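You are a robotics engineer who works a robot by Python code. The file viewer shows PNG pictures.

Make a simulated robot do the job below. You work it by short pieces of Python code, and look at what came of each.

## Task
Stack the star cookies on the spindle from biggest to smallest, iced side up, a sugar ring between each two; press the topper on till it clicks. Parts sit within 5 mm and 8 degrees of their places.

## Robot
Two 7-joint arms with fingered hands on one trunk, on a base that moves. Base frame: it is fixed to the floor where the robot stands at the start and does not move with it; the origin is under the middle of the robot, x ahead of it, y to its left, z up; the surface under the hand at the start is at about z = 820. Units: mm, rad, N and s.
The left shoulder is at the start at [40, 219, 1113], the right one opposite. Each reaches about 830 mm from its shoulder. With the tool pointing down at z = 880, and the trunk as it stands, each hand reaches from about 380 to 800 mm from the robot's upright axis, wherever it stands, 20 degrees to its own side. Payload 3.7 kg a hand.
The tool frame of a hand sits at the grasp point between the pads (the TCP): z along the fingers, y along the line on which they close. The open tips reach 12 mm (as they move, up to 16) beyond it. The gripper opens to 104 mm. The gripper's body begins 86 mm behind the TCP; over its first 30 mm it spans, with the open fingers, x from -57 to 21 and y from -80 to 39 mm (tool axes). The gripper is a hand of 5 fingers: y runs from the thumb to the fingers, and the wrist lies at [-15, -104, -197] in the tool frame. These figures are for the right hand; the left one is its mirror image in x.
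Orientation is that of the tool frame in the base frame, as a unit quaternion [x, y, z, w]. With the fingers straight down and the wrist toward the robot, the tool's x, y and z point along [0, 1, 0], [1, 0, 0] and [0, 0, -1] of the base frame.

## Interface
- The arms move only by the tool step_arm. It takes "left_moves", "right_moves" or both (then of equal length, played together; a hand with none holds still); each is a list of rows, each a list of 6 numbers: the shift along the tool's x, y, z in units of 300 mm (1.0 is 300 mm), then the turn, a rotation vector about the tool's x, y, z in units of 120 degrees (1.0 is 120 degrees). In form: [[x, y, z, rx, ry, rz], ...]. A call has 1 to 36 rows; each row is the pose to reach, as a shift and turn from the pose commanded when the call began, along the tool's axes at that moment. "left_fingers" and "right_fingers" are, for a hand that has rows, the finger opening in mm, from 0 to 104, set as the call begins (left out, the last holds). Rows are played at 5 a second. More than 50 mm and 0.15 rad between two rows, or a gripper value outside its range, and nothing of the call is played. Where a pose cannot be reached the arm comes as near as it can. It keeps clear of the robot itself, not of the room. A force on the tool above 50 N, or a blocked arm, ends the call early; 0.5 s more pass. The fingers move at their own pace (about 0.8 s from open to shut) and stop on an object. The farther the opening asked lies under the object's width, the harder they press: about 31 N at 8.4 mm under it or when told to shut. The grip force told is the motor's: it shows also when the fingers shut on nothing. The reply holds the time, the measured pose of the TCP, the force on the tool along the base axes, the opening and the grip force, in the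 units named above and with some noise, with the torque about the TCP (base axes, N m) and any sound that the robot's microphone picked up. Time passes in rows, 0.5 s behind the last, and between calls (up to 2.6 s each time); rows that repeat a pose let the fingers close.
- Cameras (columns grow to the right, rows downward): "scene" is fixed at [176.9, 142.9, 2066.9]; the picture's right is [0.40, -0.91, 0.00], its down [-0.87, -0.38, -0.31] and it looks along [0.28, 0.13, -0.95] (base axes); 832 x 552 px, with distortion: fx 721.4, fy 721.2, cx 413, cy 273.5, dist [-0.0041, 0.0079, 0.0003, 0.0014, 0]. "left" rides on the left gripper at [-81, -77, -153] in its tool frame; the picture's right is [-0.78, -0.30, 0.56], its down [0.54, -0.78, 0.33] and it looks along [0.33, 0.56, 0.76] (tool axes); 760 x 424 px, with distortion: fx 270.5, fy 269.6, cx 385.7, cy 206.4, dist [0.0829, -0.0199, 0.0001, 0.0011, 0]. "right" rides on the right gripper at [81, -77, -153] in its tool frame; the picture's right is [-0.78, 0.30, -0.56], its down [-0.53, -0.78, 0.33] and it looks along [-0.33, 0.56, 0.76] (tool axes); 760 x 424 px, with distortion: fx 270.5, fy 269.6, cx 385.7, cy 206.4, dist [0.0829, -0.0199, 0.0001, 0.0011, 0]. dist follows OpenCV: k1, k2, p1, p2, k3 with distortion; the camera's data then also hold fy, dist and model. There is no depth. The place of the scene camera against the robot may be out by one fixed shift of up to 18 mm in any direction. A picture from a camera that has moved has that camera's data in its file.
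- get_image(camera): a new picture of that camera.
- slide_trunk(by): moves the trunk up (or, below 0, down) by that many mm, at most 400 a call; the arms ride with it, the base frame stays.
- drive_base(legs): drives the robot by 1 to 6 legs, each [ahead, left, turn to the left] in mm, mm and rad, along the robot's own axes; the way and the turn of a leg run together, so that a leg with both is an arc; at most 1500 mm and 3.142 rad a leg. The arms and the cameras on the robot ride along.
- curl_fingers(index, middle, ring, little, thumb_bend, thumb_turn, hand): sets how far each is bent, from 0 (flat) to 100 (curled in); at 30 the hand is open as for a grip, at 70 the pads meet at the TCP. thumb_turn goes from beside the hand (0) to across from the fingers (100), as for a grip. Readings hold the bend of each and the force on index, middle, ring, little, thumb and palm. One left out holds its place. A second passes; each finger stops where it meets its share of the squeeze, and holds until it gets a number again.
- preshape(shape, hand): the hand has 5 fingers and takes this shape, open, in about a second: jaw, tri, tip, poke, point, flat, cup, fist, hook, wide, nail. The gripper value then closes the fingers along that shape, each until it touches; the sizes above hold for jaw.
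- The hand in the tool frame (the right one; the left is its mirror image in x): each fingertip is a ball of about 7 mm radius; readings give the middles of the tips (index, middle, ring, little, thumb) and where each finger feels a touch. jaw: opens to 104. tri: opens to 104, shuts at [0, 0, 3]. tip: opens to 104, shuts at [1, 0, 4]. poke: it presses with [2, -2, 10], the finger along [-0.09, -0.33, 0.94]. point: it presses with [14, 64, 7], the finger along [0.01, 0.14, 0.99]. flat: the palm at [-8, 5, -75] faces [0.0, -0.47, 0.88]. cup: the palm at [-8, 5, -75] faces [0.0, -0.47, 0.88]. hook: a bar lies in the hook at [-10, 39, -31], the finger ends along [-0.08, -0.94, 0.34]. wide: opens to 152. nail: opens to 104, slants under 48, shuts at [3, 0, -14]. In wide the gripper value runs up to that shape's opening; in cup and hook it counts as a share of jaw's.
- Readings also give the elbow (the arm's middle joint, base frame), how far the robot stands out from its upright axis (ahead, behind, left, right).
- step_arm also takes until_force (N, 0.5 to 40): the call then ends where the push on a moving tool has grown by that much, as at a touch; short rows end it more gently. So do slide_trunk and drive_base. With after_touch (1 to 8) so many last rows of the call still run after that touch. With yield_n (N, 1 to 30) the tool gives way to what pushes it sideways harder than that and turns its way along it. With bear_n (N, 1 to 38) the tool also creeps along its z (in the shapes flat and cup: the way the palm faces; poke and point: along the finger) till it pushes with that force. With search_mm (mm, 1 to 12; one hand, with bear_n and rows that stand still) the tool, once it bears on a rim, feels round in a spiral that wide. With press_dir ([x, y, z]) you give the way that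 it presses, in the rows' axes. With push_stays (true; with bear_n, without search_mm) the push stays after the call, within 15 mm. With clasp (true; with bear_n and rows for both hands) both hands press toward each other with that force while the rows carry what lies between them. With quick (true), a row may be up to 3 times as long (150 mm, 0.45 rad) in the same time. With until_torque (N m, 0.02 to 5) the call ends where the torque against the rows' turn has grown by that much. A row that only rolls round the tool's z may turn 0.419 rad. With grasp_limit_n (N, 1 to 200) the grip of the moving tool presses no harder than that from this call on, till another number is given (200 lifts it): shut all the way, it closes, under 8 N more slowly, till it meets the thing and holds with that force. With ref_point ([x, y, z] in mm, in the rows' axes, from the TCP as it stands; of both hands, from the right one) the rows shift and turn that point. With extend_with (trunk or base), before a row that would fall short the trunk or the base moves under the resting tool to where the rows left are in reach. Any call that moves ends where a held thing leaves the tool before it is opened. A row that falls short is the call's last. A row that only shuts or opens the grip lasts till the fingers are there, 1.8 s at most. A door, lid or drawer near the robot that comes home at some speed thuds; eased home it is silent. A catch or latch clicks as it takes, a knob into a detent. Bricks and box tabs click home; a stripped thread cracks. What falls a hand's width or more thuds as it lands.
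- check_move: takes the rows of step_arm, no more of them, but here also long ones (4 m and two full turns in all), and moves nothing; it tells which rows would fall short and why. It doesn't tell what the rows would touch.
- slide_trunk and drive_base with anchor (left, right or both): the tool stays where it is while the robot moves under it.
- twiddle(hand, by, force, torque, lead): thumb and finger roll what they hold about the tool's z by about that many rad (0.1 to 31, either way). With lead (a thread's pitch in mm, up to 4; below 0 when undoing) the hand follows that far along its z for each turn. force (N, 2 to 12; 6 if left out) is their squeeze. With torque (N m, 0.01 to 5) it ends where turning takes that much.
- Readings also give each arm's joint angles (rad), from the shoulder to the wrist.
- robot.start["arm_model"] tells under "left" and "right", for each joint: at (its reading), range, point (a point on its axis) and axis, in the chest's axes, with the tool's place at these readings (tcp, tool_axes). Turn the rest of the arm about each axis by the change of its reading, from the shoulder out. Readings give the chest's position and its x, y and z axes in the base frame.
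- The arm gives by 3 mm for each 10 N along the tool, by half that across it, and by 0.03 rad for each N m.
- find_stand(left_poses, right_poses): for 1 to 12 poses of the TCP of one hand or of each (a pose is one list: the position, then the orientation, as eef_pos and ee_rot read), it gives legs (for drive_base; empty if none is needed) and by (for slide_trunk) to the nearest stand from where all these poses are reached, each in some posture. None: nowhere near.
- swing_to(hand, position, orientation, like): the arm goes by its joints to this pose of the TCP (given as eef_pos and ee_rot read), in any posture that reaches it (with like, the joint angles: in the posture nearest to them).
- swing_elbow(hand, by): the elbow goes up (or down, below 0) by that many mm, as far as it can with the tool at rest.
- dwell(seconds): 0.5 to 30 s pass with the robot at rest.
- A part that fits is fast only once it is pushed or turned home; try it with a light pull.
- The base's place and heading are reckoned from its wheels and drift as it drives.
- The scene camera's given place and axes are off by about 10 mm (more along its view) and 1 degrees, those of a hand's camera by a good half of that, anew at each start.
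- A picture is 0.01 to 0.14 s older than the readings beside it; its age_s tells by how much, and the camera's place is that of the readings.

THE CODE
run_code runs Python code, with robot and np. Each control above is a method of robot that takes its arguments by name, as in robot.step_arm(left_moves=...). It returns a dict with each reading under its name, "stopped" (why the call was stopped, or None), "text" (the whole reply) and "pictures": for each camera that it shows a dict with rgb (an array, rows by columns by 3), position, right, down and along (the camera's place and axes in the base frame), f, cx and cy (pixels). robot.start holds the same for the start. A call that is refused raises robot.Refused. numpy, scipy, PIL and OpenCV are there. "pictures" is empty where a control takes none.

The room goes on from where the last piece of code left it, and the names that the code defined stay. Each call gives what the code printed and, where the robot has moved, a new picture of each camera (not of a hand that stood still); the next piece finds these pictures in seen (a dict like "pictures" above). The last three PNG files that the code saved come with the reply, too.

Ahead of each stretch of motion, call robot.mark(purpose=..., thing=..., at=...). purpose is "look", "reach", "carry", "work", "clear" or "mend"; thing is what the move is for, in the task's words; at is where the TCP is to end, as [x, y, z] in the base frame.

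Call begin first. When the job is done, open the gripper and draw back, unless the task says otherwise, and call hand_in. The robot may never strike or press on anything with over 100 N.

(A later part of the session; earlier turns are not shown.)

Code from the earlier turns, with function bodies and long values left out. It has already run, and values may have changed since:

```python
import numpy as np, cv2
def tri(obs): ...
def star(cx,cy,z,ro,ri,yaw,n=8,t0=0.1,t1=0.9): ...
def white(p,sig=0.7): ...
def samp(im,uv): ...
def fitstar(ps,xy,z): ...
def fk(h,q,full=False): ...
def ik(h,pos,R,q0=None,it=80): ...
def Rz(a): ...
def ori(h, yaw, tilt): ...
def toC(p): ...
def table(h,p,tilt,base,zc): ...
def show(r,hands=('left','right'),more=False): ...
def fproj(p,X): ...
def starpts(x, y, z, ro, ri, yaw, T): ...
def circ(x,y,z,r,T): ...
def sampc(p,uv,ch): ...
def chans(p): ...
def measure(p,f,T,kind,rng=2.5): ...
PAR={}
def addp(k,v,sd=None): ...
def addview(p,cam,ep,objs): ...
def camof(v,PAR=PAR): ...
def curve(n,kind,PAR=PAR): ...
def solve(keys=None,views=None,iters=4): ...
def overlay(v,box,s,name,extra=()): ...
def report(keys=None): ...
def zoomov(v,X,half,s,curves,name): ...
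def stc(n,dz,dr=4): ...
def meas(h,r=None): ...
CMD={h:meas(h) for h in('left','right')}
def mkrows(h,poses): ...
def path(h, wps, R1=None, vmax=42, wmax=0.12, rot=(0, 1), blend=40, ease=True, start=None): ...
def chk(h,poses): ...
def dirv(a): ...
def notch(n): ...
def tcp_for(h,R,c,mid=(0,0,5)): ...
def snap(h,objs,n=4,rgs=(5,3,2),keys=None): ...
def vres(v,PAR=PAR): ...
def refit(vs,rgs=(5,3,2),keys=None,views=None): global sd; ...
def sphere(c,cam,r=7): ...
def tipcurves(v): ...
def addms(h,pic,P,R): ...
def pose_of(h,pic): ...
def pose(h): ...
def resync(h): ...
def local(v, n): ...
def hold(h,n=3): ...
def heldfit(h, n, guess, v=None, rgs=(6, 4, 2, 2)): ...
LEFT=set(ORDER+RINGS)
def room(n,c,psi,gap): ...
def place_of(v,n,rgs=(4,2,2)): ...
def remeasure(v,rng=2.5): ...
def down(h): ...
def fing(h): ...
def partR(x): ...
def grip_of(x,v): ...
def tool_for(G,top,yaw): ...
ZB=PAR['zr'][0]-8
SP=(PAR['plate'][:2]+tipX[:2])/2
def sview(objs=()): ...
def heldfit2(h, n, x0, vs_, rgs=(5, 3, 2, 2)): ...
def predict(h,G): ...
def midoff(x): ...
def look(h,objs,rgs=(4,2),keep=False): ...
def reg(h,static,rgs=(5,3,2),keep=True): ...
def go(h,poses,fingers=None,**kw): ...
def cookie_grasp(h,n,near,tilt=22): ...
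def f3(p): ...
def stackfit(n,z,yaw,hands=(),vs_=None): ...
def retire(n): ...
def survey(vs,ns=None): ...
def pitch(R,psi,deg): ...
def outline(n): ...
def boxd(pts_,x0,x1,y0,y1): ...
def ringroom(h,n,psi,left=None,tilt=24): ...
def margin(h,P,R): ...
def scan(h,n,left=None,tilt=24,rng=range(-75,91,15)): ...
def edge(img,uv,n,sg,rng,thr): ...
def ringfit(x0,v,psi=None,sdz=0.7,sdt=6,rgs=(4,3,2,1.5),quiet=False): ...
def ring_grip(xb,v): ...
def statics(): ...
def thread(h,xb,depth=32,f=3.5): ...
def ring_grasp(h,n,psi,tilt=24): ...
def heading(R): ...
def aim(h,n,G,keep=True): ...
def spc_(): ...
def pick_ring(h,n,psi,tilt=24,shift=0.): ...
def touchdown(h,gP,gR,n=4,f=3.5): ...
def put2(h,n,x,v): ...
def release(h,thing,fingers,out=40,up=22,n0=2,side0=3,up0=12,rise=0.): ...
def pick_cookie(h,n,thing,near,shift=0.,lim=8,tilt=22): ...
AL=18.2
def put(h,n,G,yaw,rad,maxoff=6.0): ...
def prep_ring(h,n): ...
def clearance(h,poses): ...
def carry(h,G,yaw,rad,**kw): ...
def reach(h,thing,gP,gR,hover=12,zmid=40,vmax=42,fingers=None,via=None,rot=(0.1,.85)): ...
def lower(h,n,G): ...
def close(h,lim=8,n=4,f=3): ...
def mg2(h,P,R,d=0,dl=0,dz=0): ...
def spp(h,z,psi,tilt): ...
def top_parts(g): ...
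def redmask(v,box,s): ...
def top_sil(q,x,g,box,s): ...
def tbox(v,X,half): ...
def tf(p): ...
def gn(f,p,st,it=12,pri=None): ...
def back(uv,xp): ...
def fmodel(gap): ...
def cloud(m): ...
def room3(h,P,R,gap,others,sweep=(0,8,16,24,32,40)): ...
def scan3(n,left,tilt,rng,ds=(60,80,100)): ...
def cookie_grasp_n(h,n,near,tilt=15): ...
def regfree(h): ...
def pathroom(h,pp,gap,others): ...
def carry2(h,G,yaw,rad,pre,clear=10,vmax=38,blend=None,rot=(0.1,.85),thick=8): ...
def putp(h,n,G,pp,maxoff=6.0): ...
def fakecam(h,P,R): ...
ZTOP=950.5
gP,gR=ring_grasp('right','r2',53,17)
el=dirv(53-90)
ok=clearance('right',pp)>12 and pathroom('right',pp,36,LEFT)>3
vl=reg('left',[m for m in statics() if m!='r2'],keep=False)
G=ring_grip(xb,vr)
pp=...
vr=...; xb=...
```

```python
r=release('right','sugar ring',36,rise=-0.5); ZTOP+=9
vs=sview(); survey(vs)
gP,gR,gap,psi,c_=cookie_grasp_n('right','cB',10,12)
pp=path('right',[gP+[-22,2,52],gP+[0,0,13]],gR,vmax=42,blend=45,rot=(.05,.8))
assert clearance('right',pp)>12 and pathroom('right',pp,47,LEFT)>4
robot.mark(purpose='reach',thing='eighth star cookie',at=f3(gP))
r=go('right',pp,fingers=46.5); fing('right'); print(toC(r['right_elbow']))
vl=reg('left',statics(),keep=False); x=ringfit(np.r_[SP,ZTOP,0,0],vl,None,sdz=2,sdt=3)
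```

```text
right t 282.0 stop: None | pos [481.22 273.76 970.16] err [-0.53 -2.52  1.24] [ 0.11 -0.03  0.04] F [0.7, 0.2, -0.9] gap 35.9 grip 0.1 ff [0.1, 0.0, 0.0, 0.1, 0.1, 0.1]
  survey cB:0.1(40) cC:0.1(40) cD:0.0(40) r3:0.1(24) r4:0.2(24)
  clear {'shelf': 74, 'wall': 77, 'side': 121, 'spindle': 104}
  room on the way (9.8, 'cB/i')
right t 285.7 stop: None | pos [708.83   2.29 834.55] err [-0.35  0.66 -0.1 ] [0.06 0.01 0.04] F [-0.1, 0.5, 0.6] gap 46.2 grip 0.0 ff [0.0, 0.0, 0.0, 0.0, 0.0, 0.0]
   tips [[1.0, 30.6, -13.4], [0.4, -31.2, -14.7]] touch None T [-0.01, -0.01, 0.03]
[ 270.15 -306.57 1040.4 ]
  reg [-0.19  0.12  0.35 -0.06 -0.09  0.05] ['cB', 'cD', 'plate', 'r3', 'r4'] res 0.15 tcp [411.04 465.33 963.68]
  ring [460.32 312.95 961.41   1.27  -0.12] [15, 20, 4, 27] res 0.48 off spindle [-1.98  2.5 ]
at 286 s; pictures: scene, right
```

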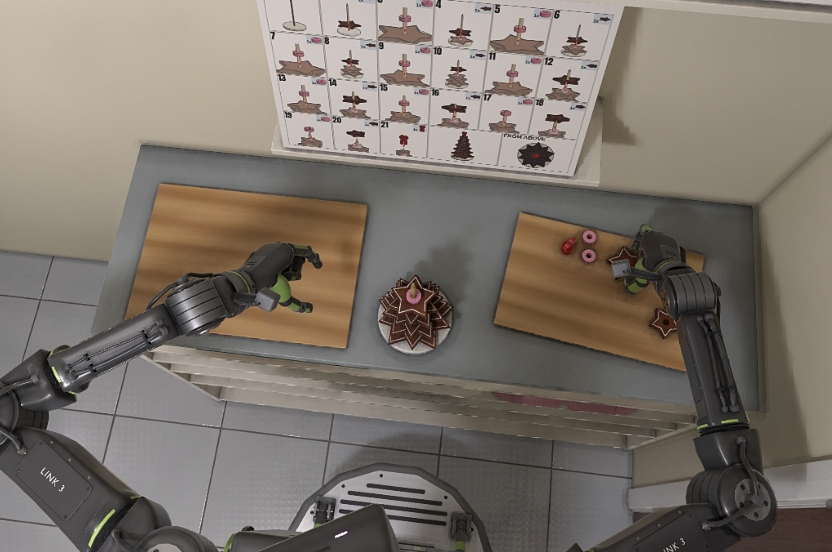

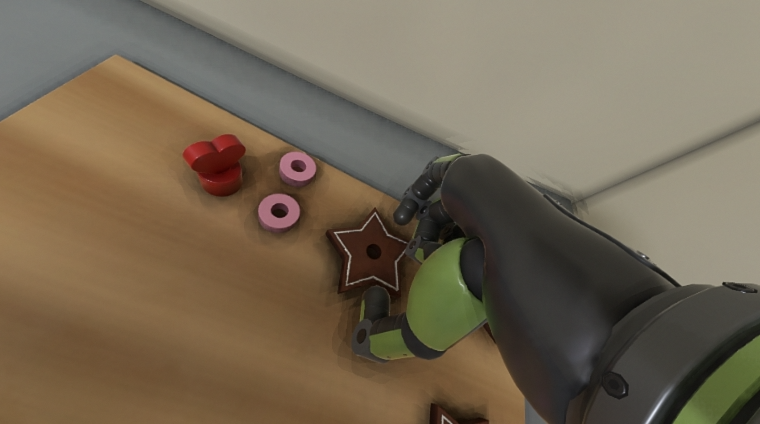

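```python
vtop1=reg('right',statics(),keep=False)
def pick_cookie_n(h,n,thing,near,tilt=12,lim=6):
    oth=[m for m in statics() if m!=n]
    v=reg(h,oth,keep=False); old=PAR[n].copy(); place_of(v,n)
    if np.linalg.norm(old[:2]-PAR[n][:2])>3 or np.array_equal(old,PAR[n]): print('CHECK moved'); return None,None,v
    gP,gR,gap,psi,c_=cookie_grasp_n(h,n,near,tilt)
    robot.mark(purpose='reach',thing=thing,at=f3(gP))
    r=touchdown(h,gP,gR,f=3); v=reg(h,oth,keep=False); dz=CMD[h][0][2]-gP[2]; print('  height over plan',round(dz,1),'aside',(CMD[h][0]-gP)[:2])
    if dz>2.2: print('CHECK'); zoomov(v,np.r_[PAR[n][:2],ZB+8],80,5.5,tipcurves(v),'b.png'); return None,None,v
    r=close(h,lim=lim,n=4,f=3)
    v=reg(h,oth,keep=False); place_of(v,n,(6,4,2))
    G=grip_of(np.r_[PAR[n][:2],ZB+8,0,0,PAR[n][2]],v)
    robot.mark(purpose='carry',thing=thing,at=f3([*SP,ZTOP-4]))
    P0,R0_=CMD[h]; r=go(h,[(P0+[0,0,z],R0_) for z in (4,11,20)]); fing(h)
    v=reg(h,oth,keep=False); x=heldfit2(h,n,predict(h,G),[v]); print('  from tcp',x[:3]-v['pose'][0])
    zoomov(v,x[:3],80,5.5,v['held']+tipcurves(v),'b.png'); return r,x,v
retire('cB')
r,xb,vr=pick_cookie_n('right','cB','eighth star cookie',10)
```

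```text
reg [-0.12 -0.26 -1.09  0.    0.01  0.03] ['cB', 'r3', 'r4'] res 0.23 tcp [708.34   2.63 835.5 ]
  reg [-0.36 -0.29 -0.29  0.02 -0.01  0.01] ['r3', 'r4'] res 0.18 tcp [708.73   2.86 834.78]
  part cB [707.12   9.25  27.54] [40]
right t 287.1 stop: None | pos [709.89   0.97 821.64] err [ 0.64 -1.02 -3.51] [-0.35 -0.15 -0.07] F [0.3, -0.5, 3.5] gap 45.9 grip 0.1 ff [0.0, 0.0, 0.0, 0.0, 2.8, 0.0]
   tips [[1.0, 30.6, -13.4], [0.4, -31.2, -14.7]] touch [None, None, None, None, [-3.4, -25.1, -6.3]] T [0.02, 0.06, 0.04]
  reg [-0.5  -0.18 -0.45  0.01 -0.02  0.01] ['r3', 'r4'] res 0.23 tcp [709.53   1.6  821.87]
  height over plan 0.2 aside [ 0.27 -0.39]
right t 289.0 stop: None | pos [709.09   1.08 820.83] err [-0.44 -0.52 -1.04] [ 0.01  0.06 -0.07] F [-0.7, -1.2, 2.5] gap 35.5 grip 5.7 ff [5.9, 0.0, 0.0, 0.0, 8.5, 0.1]
   tips [[2.3, 24.1, -14.3], [1.7, -26.2, -14.8]] touch [[3.1, 20.1, -12.1], None, None, None, [0.7, -23.1, -11.1]] T [-0.02, 0.06, 0.0]
  reg [-0.43 -0.6   0.06  0.03 -0.02  0.  ] ['r3', 'r4'] res 0.26 tcp [709.4    1.88 820.87]
  part cB [706.33  10.79  25.85] [40]
right t 290.1 stop: None | pos [709.74   2.23 839.68] err [ 0.34  0.35 -1.2 ] [0.   0.1  0.02] F [0.4, 0.4, -0.5] gap 34.9 grip 3.5 ff [3.4, 0.0, 0.1, 0.1, 3.4, 0.0]
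   tips [[2.3, 24.1, -14.3], [1.7, -26.2, -14.8]] touch [[2.3, 18.8, -12.8], None, None, None, [2.2, -19.9, -13.7]] T [0.03, 0.02, -0.02]
  reg [ 0.07  0.21  0.1  -0.    0.01 -0.  ] ['r3', 'r4'] res 0.15 tcp [709.68   2.01 839.54]
  held cB ['r'] [706.7   10.49 853.07   1.67   0.34  25.52] n [80, 16] res 0.37 off spindle [ 244.41 -299.96]
  from tcp [-2.98  8.48 13.53]
at 290 s; pictures: scene, right, b.png
```

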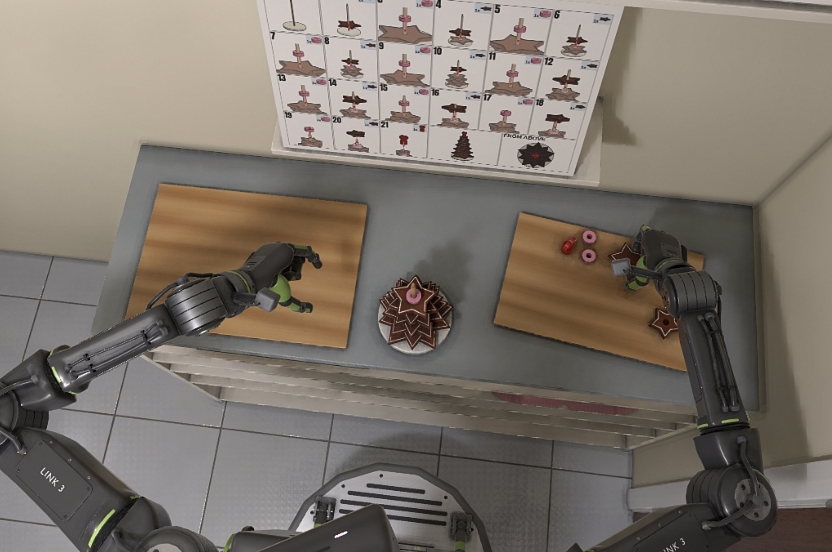

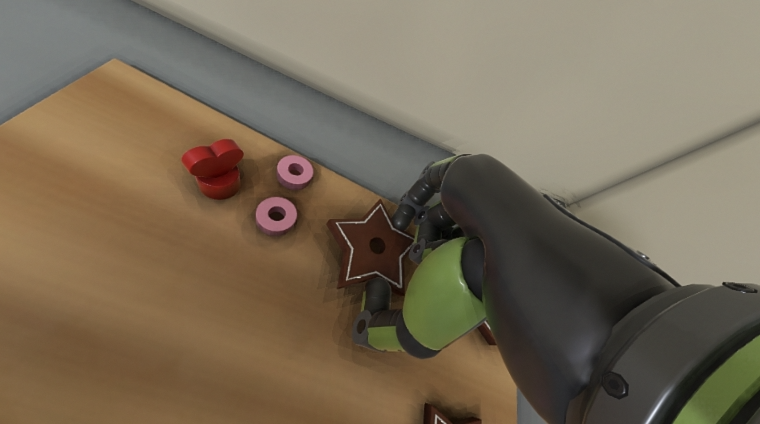

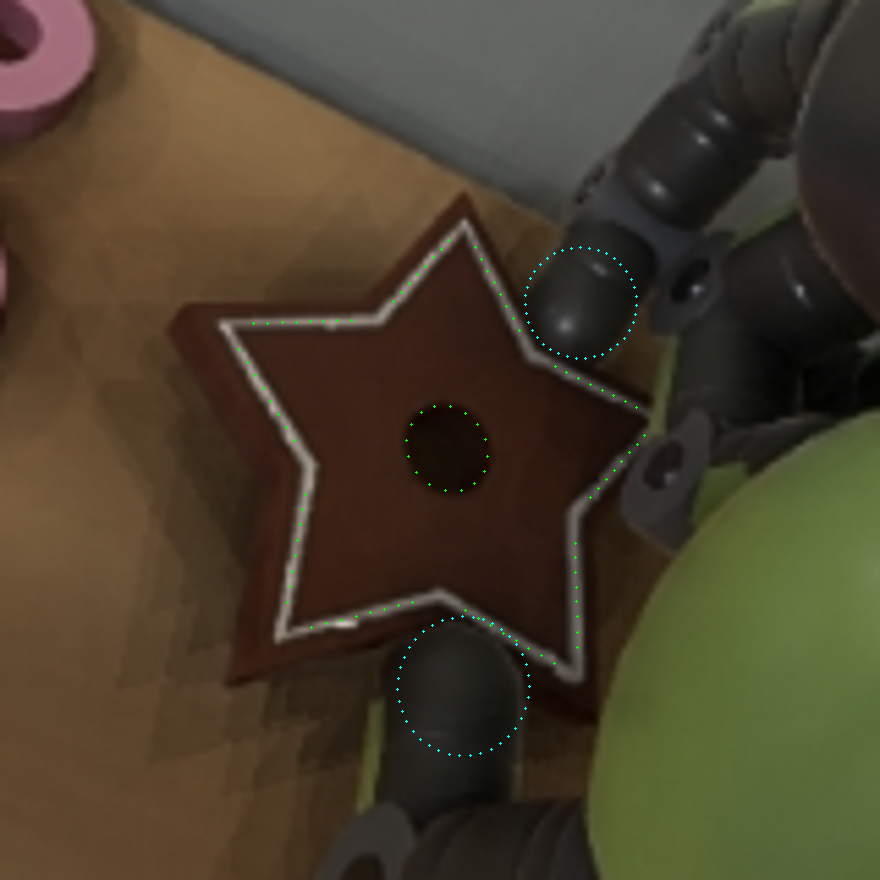

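```python
LEFT.discard('cB'); G=grip_of(xb,vr)
pp=carry2('right',G,AL+36,34,[45*dirv(160)+[0,0,42]])
r,xb,vr=putp('right','cB',G,pp)
```

```text
carry rows 16 least clearance 10.3 heading 38.1 tilt 10.0
  clear {'shelf': 53, 'wall': 80, 'side': 125, 'spindle': 132}
  room on the way (36.6, 'cD/l')
right t 294.2 stop: None | pos [ 468.84  302.46 1022.08] err [-0.4  -1.69 -0.66] [0.06 0.   0.1 ] F [-0.5, 0.0, -0.3] gap 34.2 grip 4.3 ff [4.2, 0.0, 0.0, 0.1, 4.2, 0.0]
   tips [[2.5, 24.5, -13.4], [1.7, -26.2, -14.8]] touch [[3.0, 19.2, -12.6], None, None, None, [3.4, -20.4, -12.8]] T [-0.03, 0.01, -0.01]
  reg [ 0.07 -0.96  0.41  0.09  0.02  0.02] ['plate'] res 0.12 tcp [ 469.59  303.56 1022.28]
  held cB ['r'] [ 462.52  310.23 1035.42    0.69    0.88   54.57] n [80, 14] res 0.17 off spindle [ 0.22 -0.22]
  held cB ['r', 's'] [ 462.48  310.23 1035.49    0.66    0.95   54.57] n [80, 14, 52, 12] res 0.16 off spindle [ 0.19 -0.22]
  correct [-0.12  0.18]
right t 296.3 stop: None | pos [469.34 303.89 991.34] err [-0.13  0.15  1.05] [ 0.02  0.09 -0.05] F [-0.4, 0.5, -1.1] gap 34.2 grip 4.3 ff [4.0, 0.1, 0.1, 0.1, 4.1, 0.0]
   tips [[2.5, 24.5, -13.4], [1.7, -26.2, -14.8]] touch [[2.0, 18.4, -12.6], None, None, None, [3.3, -20.4, -13.4]] T [0.0, 0.01, -0.01]
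  reg [ 0.02 -0.48  0.21  0.04  0.01  0.01] ['plate'] res 0.06 tcp [469.69 304.44 991.42]
  held cB ['r', 's'] [ 462.64  311.1  1004.59    0.86    1.02   54.56] n [80, 12, 50, 5] res 0.19 off spindle [0.34 0.65]
right t 297.2 stop: None | pos [467.99 302.04 955.72] err [-1.54 -1.98 -0.61] [0.03 0.04 0.08] F [-0.4, -0.4, -0.3] gap 34.2 grip 4.5 ff [4.1, 0.0, 0.0, 0.0, 4.0, 0.0]
   tips [[2.5, 24.5, -13.4], [1.7, -26.2, -14.8]] touch [[2.0, 19.4, -12.1], None, None, None, [2.8, -20.7, -13.4]] T [0.01, -0.03, -0.03]
  reg [ 0.86 -0.95  0.82  0.08  0.07 -0.  ] ['plate'] res 0.08 tcp [469.71 302.7  955.99]
  held cB ['r', 's'] [462.49 309.33 969.39   0.93   1.19  54.61] n [77, 10, 52, 3] res 0.22 off spindle [ 0.19 -1.13]
  above seat 1.9
at 297 s; pictures: scene, right, b.png, a.png
```

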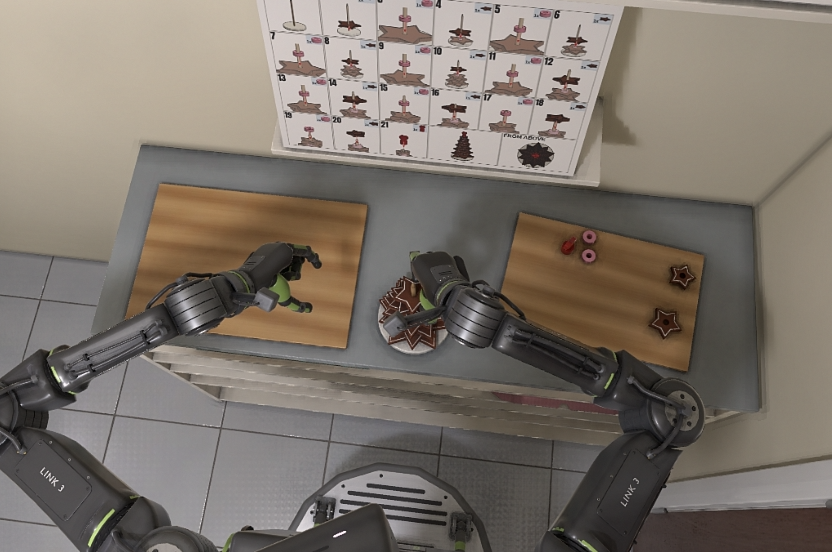

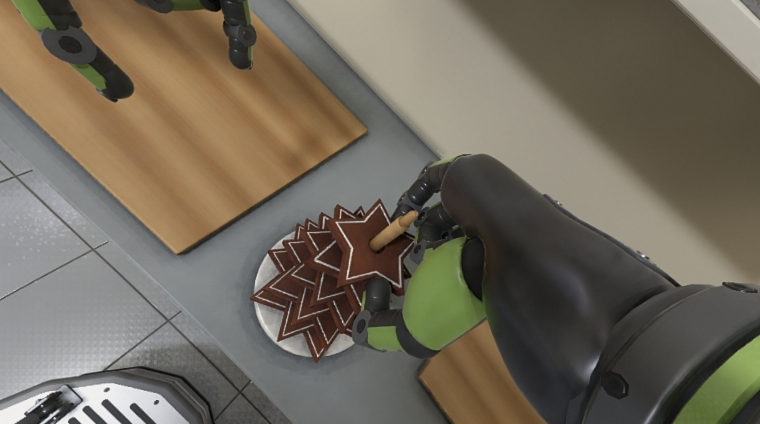

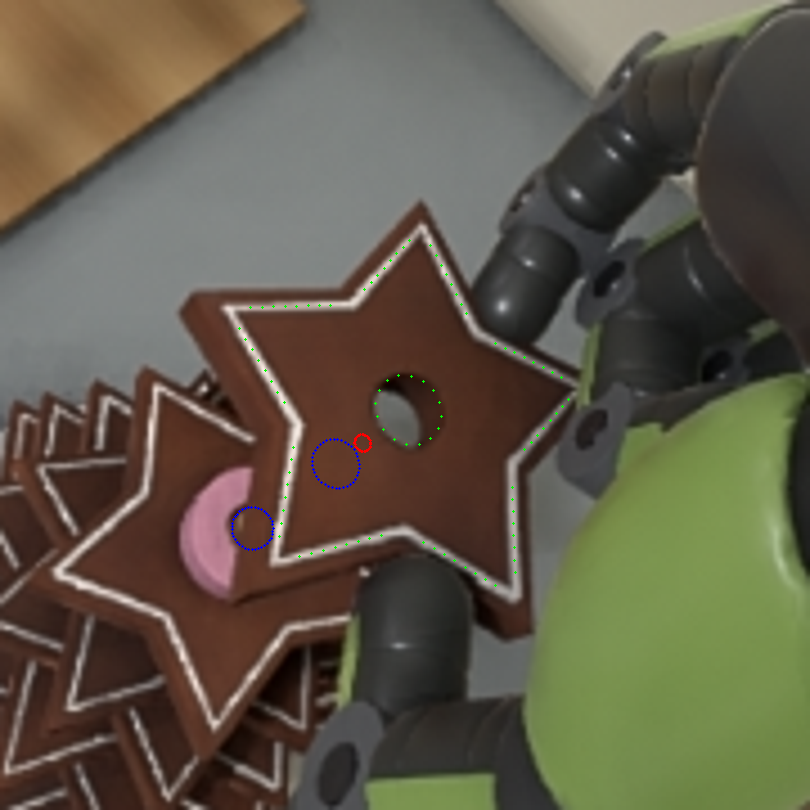

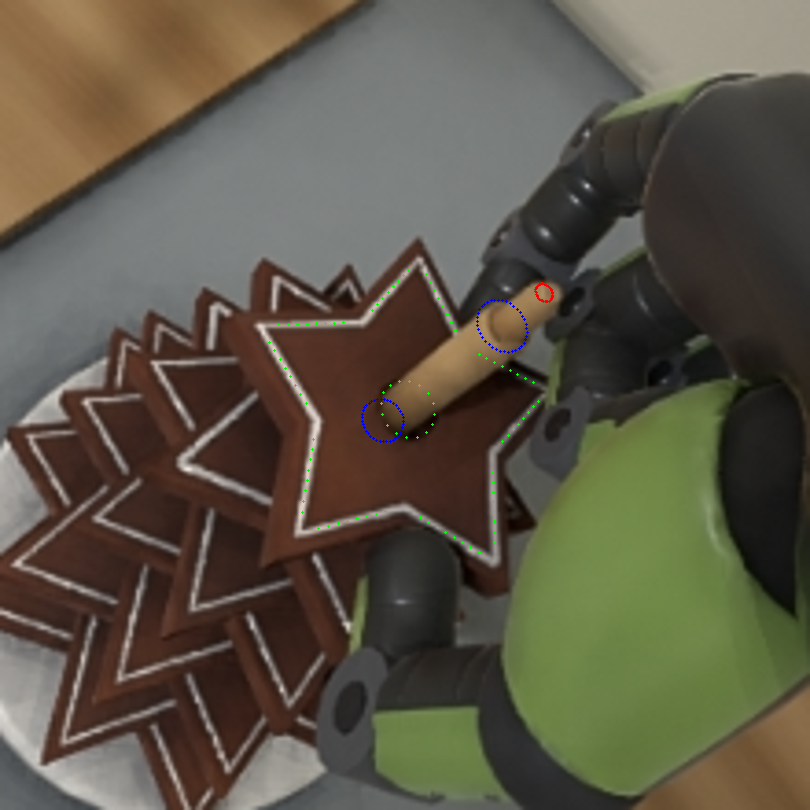

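```python
r=release('right','eighth star cookie',46.5,up0=17,up=26); ZTOP+=9
vs=sview(); vl=reg('left',statics(),keep=False); vr_=reg('right',statics(),keep=False); x=stackfit('cB',ZTOP,54.5,vs_=[vs,vl,vr_]); survey(vs)
gP,gR=ring_grasp('right','r4',-36,14)
pp=path('right',[gP+[-45,-12,62],gP+[0,0,13]],gR,vmax=42,blend=45,rot=(.05,.8),wmax=.13)
assert clearance('right',pp)>12 and pathroom('right',pp,40,LEFT)>4
robot.mark(purpose='reach',thing='sugar ring',at=f3(gP))
r=go('right',pp,fingers=36); print(toC(r['right_elbow']),r['right_joint angles']); print(prep_ring('right','r4'))
```

```text
right t 299.4 stop: None | pos [492.75 271.8  981.44] err [-1.75  0.5  -0.56] [-0.04  0.16 -0.1 ] F [-0.3, 1.0, 0.3] gap 47.8 grip 0.0 ff [0.0, 0.0, 0.0, 0.0, 0.0, 0.0]
  reg [-0.7  -0.32  0.7   0.01 -0.08  0.02] ['cD', 'plate', 'r4'] res 0.14 tcp [410.75 466.34 964.05]
  reg [ 0.66 -0.44  0.59  0.04  0.07 -0.  ] ['plate'] res 0.1 tcp [493.95 271.98 981.55]
  held cB ['s', 'l', 'r'] [462.56 309.2  967.72   0.12   0.05  54.52] n [72, 7, 75, 11, 75, 10] res 0.41 off spindle [ 0.26 -1.25]
  survey cC:0.1(40) cD:0.0(40) r3:0.1(24) r4:0.1(24)
  clear {'shelf': 29, 'wall': 90, 'side': 230, 'spindle': 95}
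  room on the way (13.2, 'r4/t')
right t 303.8 stop: None | pos [696.17  71.75 835.51] err [ 0.2  -2.04  0.82] [-0.25  0.13  0.14] F [0.5, 0.4, 0.3] gap 35.8 grip 0.0 ff [0.0, 0.0, 0.1, 0.0, 0.0, 0.0]
[ 326.66 -258.51 1021.9 ] [1.129, 0.794, -1.192, 1.494, 0.602, -1.408, 1.71]
  reg [ 0.99  0.14  0.22 -0.01  0.05 -0.  ] ['r3'] res 0.11 tcp [695.78  70.65 835.67]
  ring [694.42  73.7  835.23   2.08   1.86] [10, 8, 11, 14, 26] res 0.18 off spindle [ 232.12 -236.76]
True
at 304 s; pictures: scene, right
```

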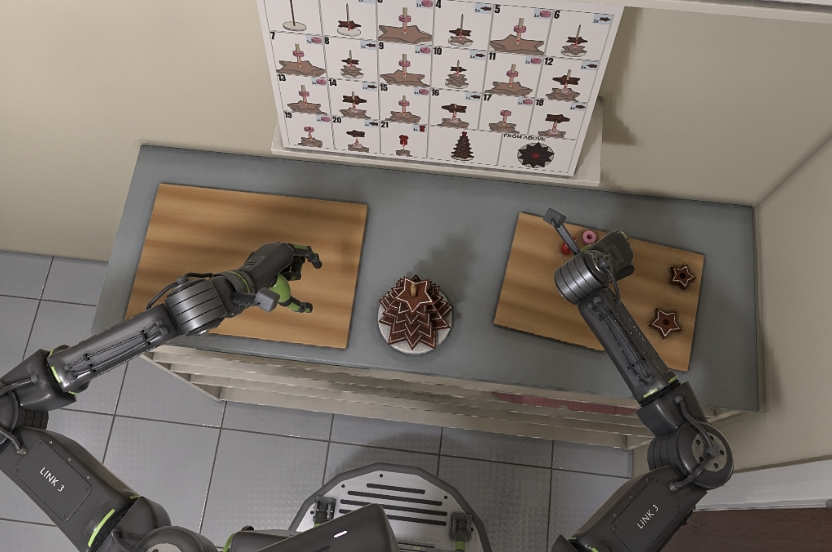

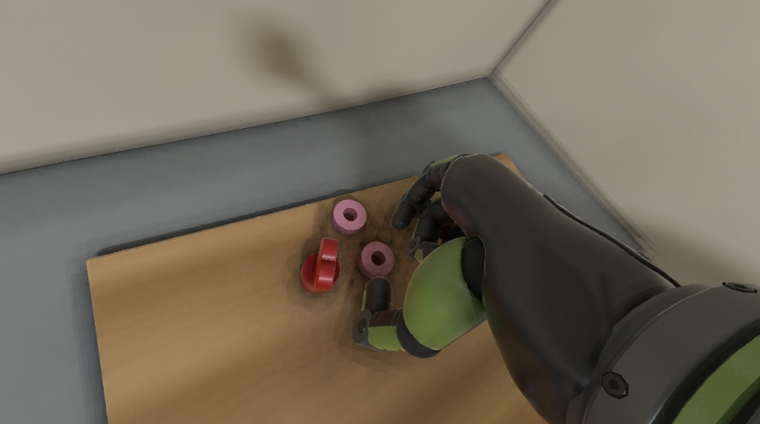

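```python
ZTOP=967.9; vtop2=reg('right',statics(),keep=False)
r,xb,vr=pick_ring('right','r4',-36,tilt=14)
```

```text
reg [ 1.01  0.15  0.23 -0.01  0.05 -0.  ] ['r3', 'r4'] res 0.17 tcp [695.77  70.63 835.67]
right t 305.3 stop: None | pos [696.09  74.31 821.47] err [-0.15  0.65 -3.73] [ 0.05 -0.28  0.07] F [-0.5, 0.1, 3.9] gap 36.1 grip 0.0 ff [0.0, 0.0, 0.1, 0.0, 3.8, 0.0]
   tips [[2.4, 24.9, -14.1], [2.7, -24.7, -15.7]] touch [None, None, None, None, [-3.4, -27.6, -7.4]] T [0.05, 0.06, 0.03]
  reg [-0.09  0.4  -0.47 -0.03  0.04  0.04] ['cD', 'r3'] res 0.27 tcp [695.46  74.55 821.65]
  height over plan -0.0
  ring [694.21  73.71 835.23   1.97   1.35] [5, 8, 9, 14, 28] res 0.23 off spindle [ 231.91 -236.74]
  ring from mid [-0.04  1.02  0.88]
right t 306.8 stop: None | pos [696.21  74.94 820.6 ] err [ 0.75  0.39 -1.05] [ 0.11  0.05 -0.44] F [-0.8, -0.5, 2.6] gap 18.5 grip 5.2 ff [5.1, 0.1, 0.0, 0.0, 6.8, 0.0]
   tips [[3.5, 13.2, -14.1], [3.2, -21.0, -15.1]] touch [[1.1, 8.0, -10.2], None, None, None, [1.9, -16.9, -12.5]] T [0.0, 0.02, -0.02]
  reg [ 0.35  0.52 -0.78  0.01  0.08 -0.03] ['cD', 'r3'] res 0.27 tcp [695.33  74.79 821.23]
  ring [690.56  76.85 835.27   2.55   2.06] [10, 9, 0, 13, 27] res 0.34 off spindle [ 228.26 -233.6 ]
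right t 307.8 stop: None | pos [695.14  74.86 839.76] err [-0.19  0.07 -1.47] [-0.01 -0.06 -0.01] F [0.4, 0.2, 0.0] gap 17.1 grip 2.7 ff [3.4, 0.0, 0.0, 0.1, 3.5, 0.0]
   tips [[1.8, 11.6, -13.2], [2.0, -21.2, -15.8]] touch [[0.9, 7.1, -10.6], None, None, None, [3.8, -15.1, -15.1]] T [-0.03, 0.0, 0.0]
  reg [ 0.67  0.15  0.31 -0.01  0.03 -0.  ] ['r3'] res 0.17 tcp [694.87  74.05 839.71]
  ring [689.45  76.68 853.69   2.08   1.91] [10, 8, 14, 14, 27] res 0.17 off spindle [ 227.15 -233.77]
at 308 s; pictures: scene, right, a.png
```

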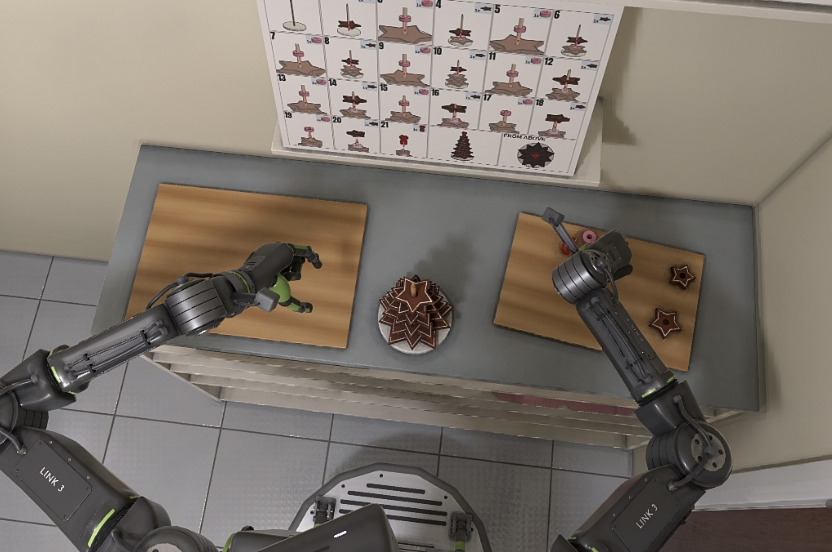

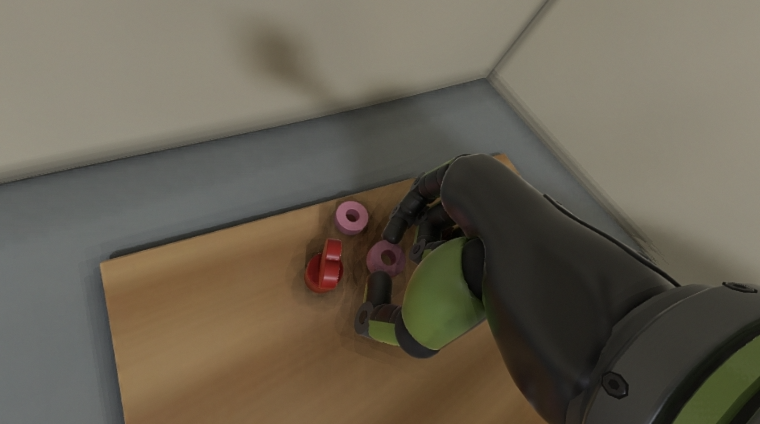

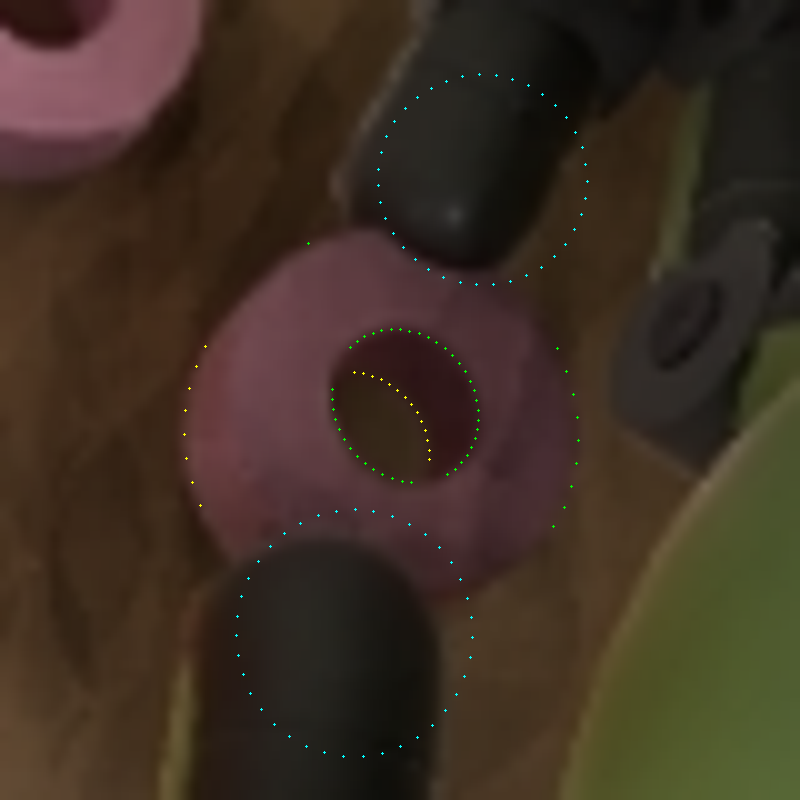

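```python
LEFT.discard('r4'); retire('r4')
G=ring_grip(xb,vr)
pp=carry2('right',G,0-heading(CMD['right'][1]),14,[50*dirv(195)+[0,0,26]],rot=(.15,.85))
r,xb,vr=putp('right','r4',G,pp)
```

```text
carry rows 15 least clearance 10.3 heading 0.0 tilt 14.2
  clear {'shelf': 37, 'wall': 97, 'side': 231, 'spindle': 104}
  room on the way (19.3, 'top/t')
right t 311.9 stop: None | pos [ 469.59  310.94 1022.92] err [ 1.37 -0.62  0.91] [0.1  0.   0.17] F [0.6, -0.2, 0.6] gap 17.4 grip 3.0 ff [3.0, 0.1, 0.0, 0.0, 3.1, 0.1]
   tips [[3.0, 13.5, -12.6], [2.0, -21.2, -15.8]] touch [[2.6, 7.1, -12.0], None, None, None, [3.2, -15.0, -13.8]] T [0.02, 0.0, -0.02]
  reg [ 0.81 -0.36  0.55  0.05  0.08 -0.02] ['plate'] res 0.14 tcp [ 470.63  310.14 1023.06]
  ring [ 465.25  308.92 1036.64   -0.19    3.26] [11, 8, 14, 14, 27] res 0.34 off spindle [ 2.95 -1.53]
  correct [-2.73  1.55]
right t 314.1 stop: None | pos [467.18 313.   984.78] err [-0.73  1.32 -2.28] [ 0.01 -0.02  0.  ] F [1.2, 0.7, -0.6] gap 17.4 grip 3.1 ff [3.0, 0.0, 0.1, 0.0, 3.0, 0.0]
   tips [[3.0, 13.5, -12.6], [2.0, -21.2, -15.8]] touch [[2.2, 6.6, -13.6], None, None, None, [2.9, -14.7, -13.7]] T [0.02, 0.02, 0.01]
  reg [ 0.9   0.15  0.14 -0.01  0.07 -0.03] ['plate'] res 0.14 tcp [467.45 311.89 985.  ]
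  ring [462.23 310.53 998.49   1.82   5.08] [11, 8, 0, 13, 16] res 0.42 off spindle [-0.07  0.08]
right t 314.9 stop: None | pos [466.36 313.53 965.99] err [-1.34  1.76  1.59] [-0.    0.05  0.12] F [0.9, -1.0, -0.5] gap 17.4 grip 3.2 ff [3.2, 0.0, 0.0, 0.1, 3.2, 0.1]
   tips [[3.0, 13.5, -12.6], [2.0, -21.2, -15.8]] touch [[1.7, 6.1, -11.8], None, None, None, [3.1, -14.6, -13.8]] T [0.0, 0.01, 0.01]
  reg [ 0.56 -0.23  0.28  0.02  0.04 -0.01] ['plate'] res 0.09 tcp [466.97 312.99 966.14]
  ring [462.   311.4  979.35   3.35  -1.1 ] [6, 9, 2, 14, 11] res 0.34 off spindle [-0.3   0.95]
  above seat 3.5
at 315 s; pictures: scene, right, b.png, a.png
```

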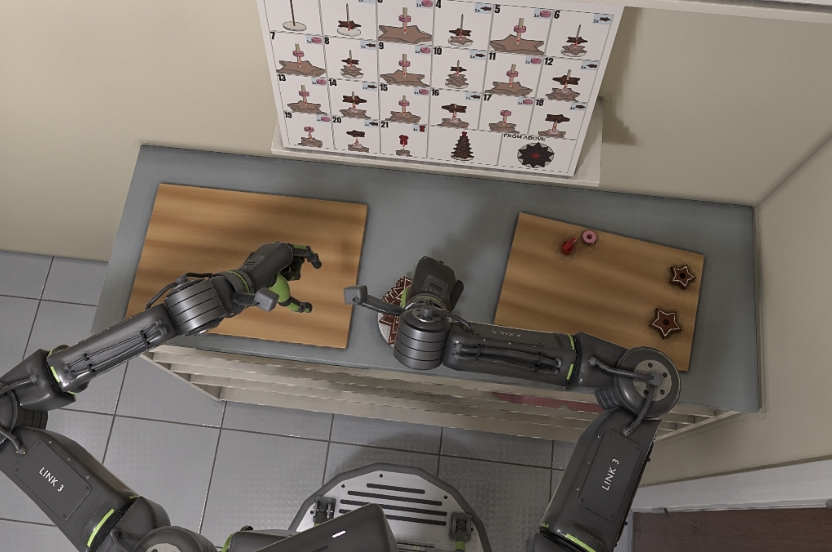

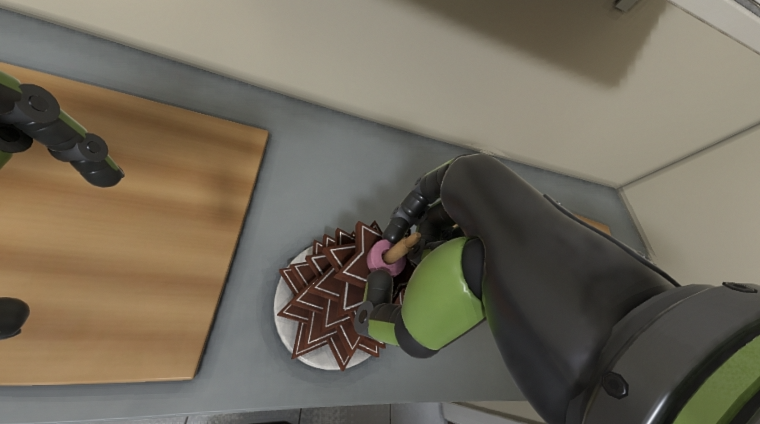

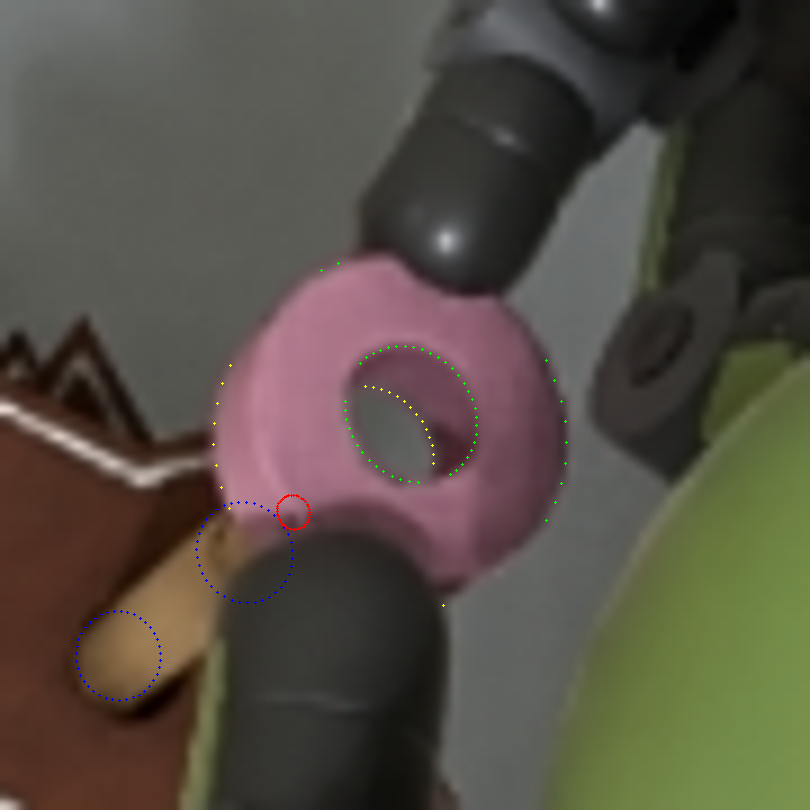

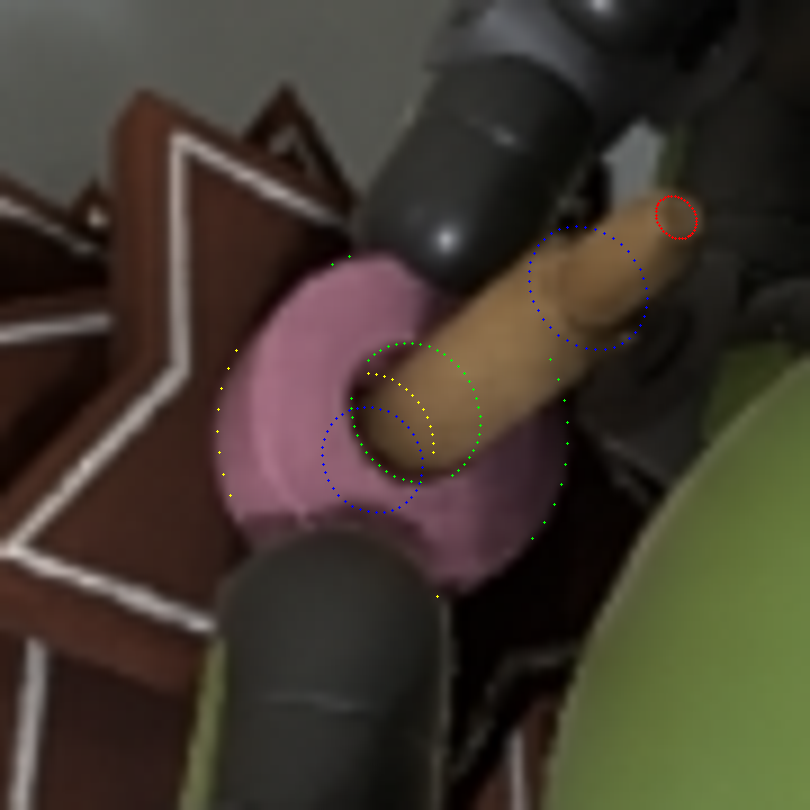

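```python
r=release('right','sugar ring',36,rise=-1.0); ZTOP+=8.8
vs=sview(); survey(vs)
gP,gR,gap,psi,c_=cookie_grasp_n('right','cC',-39,11)
pp=path('right',[gP+[-12,22,58],gP+[0,0,13]],gR,vmax=42,blend=45,rot=(.05,.8))
assert clearance('right',pp)>12 and pathroom('right',pp,43,LEFT)>4
print(chk('right',pp))
robot.mark(purpose='reach',thing='ninth star cookie',at=f3(gP))
r=go('right',pp,fingers=43); fing('right'); print(toC(r['right_elbow']))
```

```text
right t 316.5 stop: None | pos [465.91 272.38 987.29] err [-1.24 -0.61 -0.86] [0.07 0.09 0.03] F [0.6, -0.2, 0.9] gap 36.4 grip 0.0 ff [0.0, 0.0, 0.0, 0.1, 0.0, 0.1]
  survey cC:0.1(40) cD:0.0(40) r3:0.2(24)
  clear {'shelf': 94, 'wall': 207, 'side': 92, 'spindle': 102}
  room on the way (10.2, 'cC/i')
every row is in reach
right fingertips at the last pose, as now bent (base frame): [[648.0, -113.0, 848.0], [614.0, -107.0, 879.0], [601.0, -119.0, 883.0], [593.0, -127.0, 888.0], [608.0, -81.0, 849.0]]
None
right t 320.4 stop: None | pos [629.94 -95.15 834.35] err [ 0.65  0.69 -0.29] [0.18 0.06 0.22] F [0.4, 0.7, 0.2] gap 43.0 grip 0.1 ff [0.0, 0.1, 0.0, 0.0, 0.0, 0.0]
   tips [[2.5, 27.5, -14.3], [1.4, -29.6, -14.5]] touch None T [0.02, -0.04, -0.01]
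[ 205.42 -347.56 1081.2 ]
at 320 s; pictures: scene, right
```

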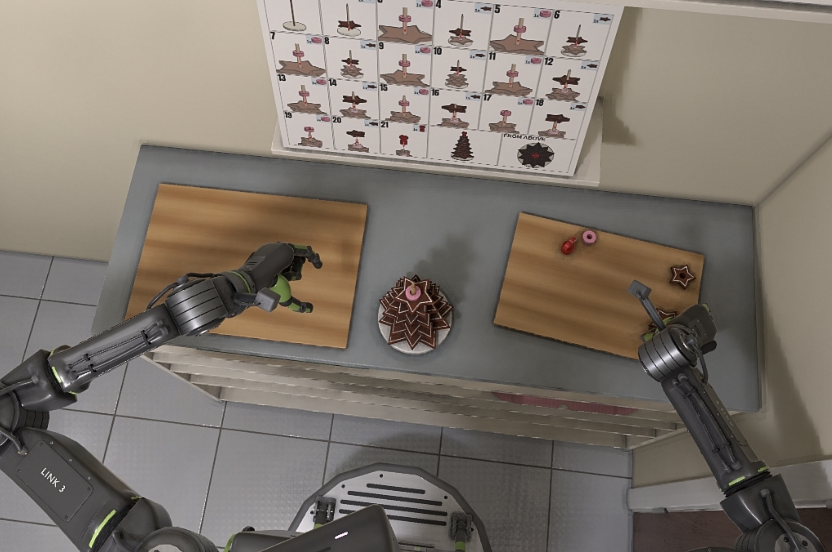

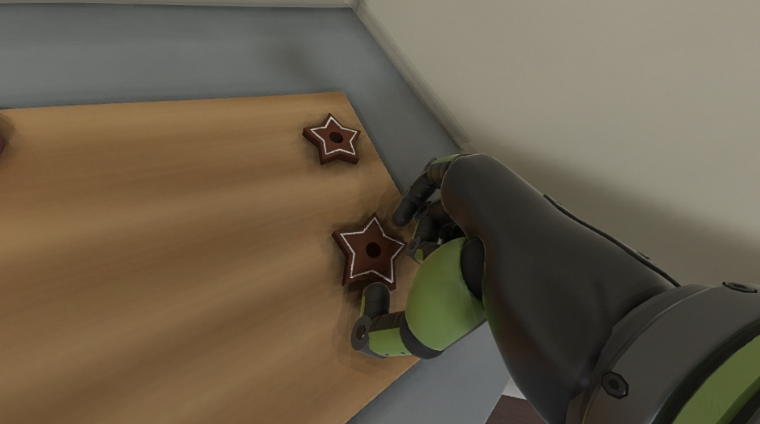

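```python
retire('cC')
r,xb,vr=pick_cookie_n('right','cC','ninth star cookie',-39,tilt=11)
```

```text
reg [ 0.6   0.73  0.08 -0.02  0.03 -0.01] ['cD'] res 0.15 tcp [629.   -95.68 834.23]
  part cC [633.56 -89.9   50.34] [40]
right t 322.1 stop: None | pos [630.76 -94.29 821.84] err [ 0.88  1.46 -3.29] [ 0.21  0.19 -0.03] F [-0.2, -0.9, 4.5] gap 43.6 grip 0.1 ff [0.9, 0.1, 0.0, 0.0, 3.4, 0.0]
   tips [[1.5, 28.9, -13.5], [1.4, -29.6, -14.5]] touch [[-3.8, 23.3, -8.4], None, None, None, [-1.8, -23.5, -7.0]] T [0.01, 0.02, 0.03]
  reg [ 0.76  1.23  0.86 -0.08  0.02 -0.  ] ['cD'] res 0.2 tcp [629.42 -95.19 820.89]
  height over plan -0.7 aside [-0.47  0.56]
right t 323.4 stop: None | pos [630.47 -94.13 820.44] err [ 1.06  1.06 -0.45] [-0.32 -0.3   0.  ] F [-0.6, 0.3, 3.3] gap 29.7 grip 5.5 ff [5.7, 0.1, 0.0, 0.0, 7.5, 0.0]
   tips [[2.3, 21.3, -13.6], [2.1, -24.2, -15.1]] touch [[3.9, 16.8, -9.4], None, None, None, [2.2, -19.7, -9.8]] T [0.01, 0.06, -0.01]
  reg [ 1.16  0.53  0.55 -0.03  0.05 -0.01] ['cD'] res 0.15 tcp [629.64 -95.45 820.27]
  part cC [633.58 -86.74  48.51] [40]
right t 324.4 stop: None | pos [628.8  -95.22 839.71] err [-0.85  0.23 -0.56] [-0.02  0.01 -0.  ] F [0.4, 0.2, -0.5] gap 29.6 grip 2.7 ff [3.2, 0.1, 0.1, 0.0, 3.0, 0.0]
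   tips [[2.3, 21.3, -13.6], [2.1, -24.2, -15.1]] touch [[2.8, 15.5, -13.2], None, None, None, [2.3, -18.0, -13.2]] T [-0.01, 0.01, 0.04]
  reg [ 0.31  0.43  1.05 -0.04  0.01 -0.01] ['cD'] res 0.17 tcp [628.49 -95.95 838.78]
  held cC ['r'] [631.82 -87.75 853.01   2.66  -2.24  48.68] n [80, 16] res 0.4 off spindle [ 169.53 -398.2 ]
  from tcp [ 3.33  8.2  14.23]
at 324 s; pictures: scene, right, b.png
```

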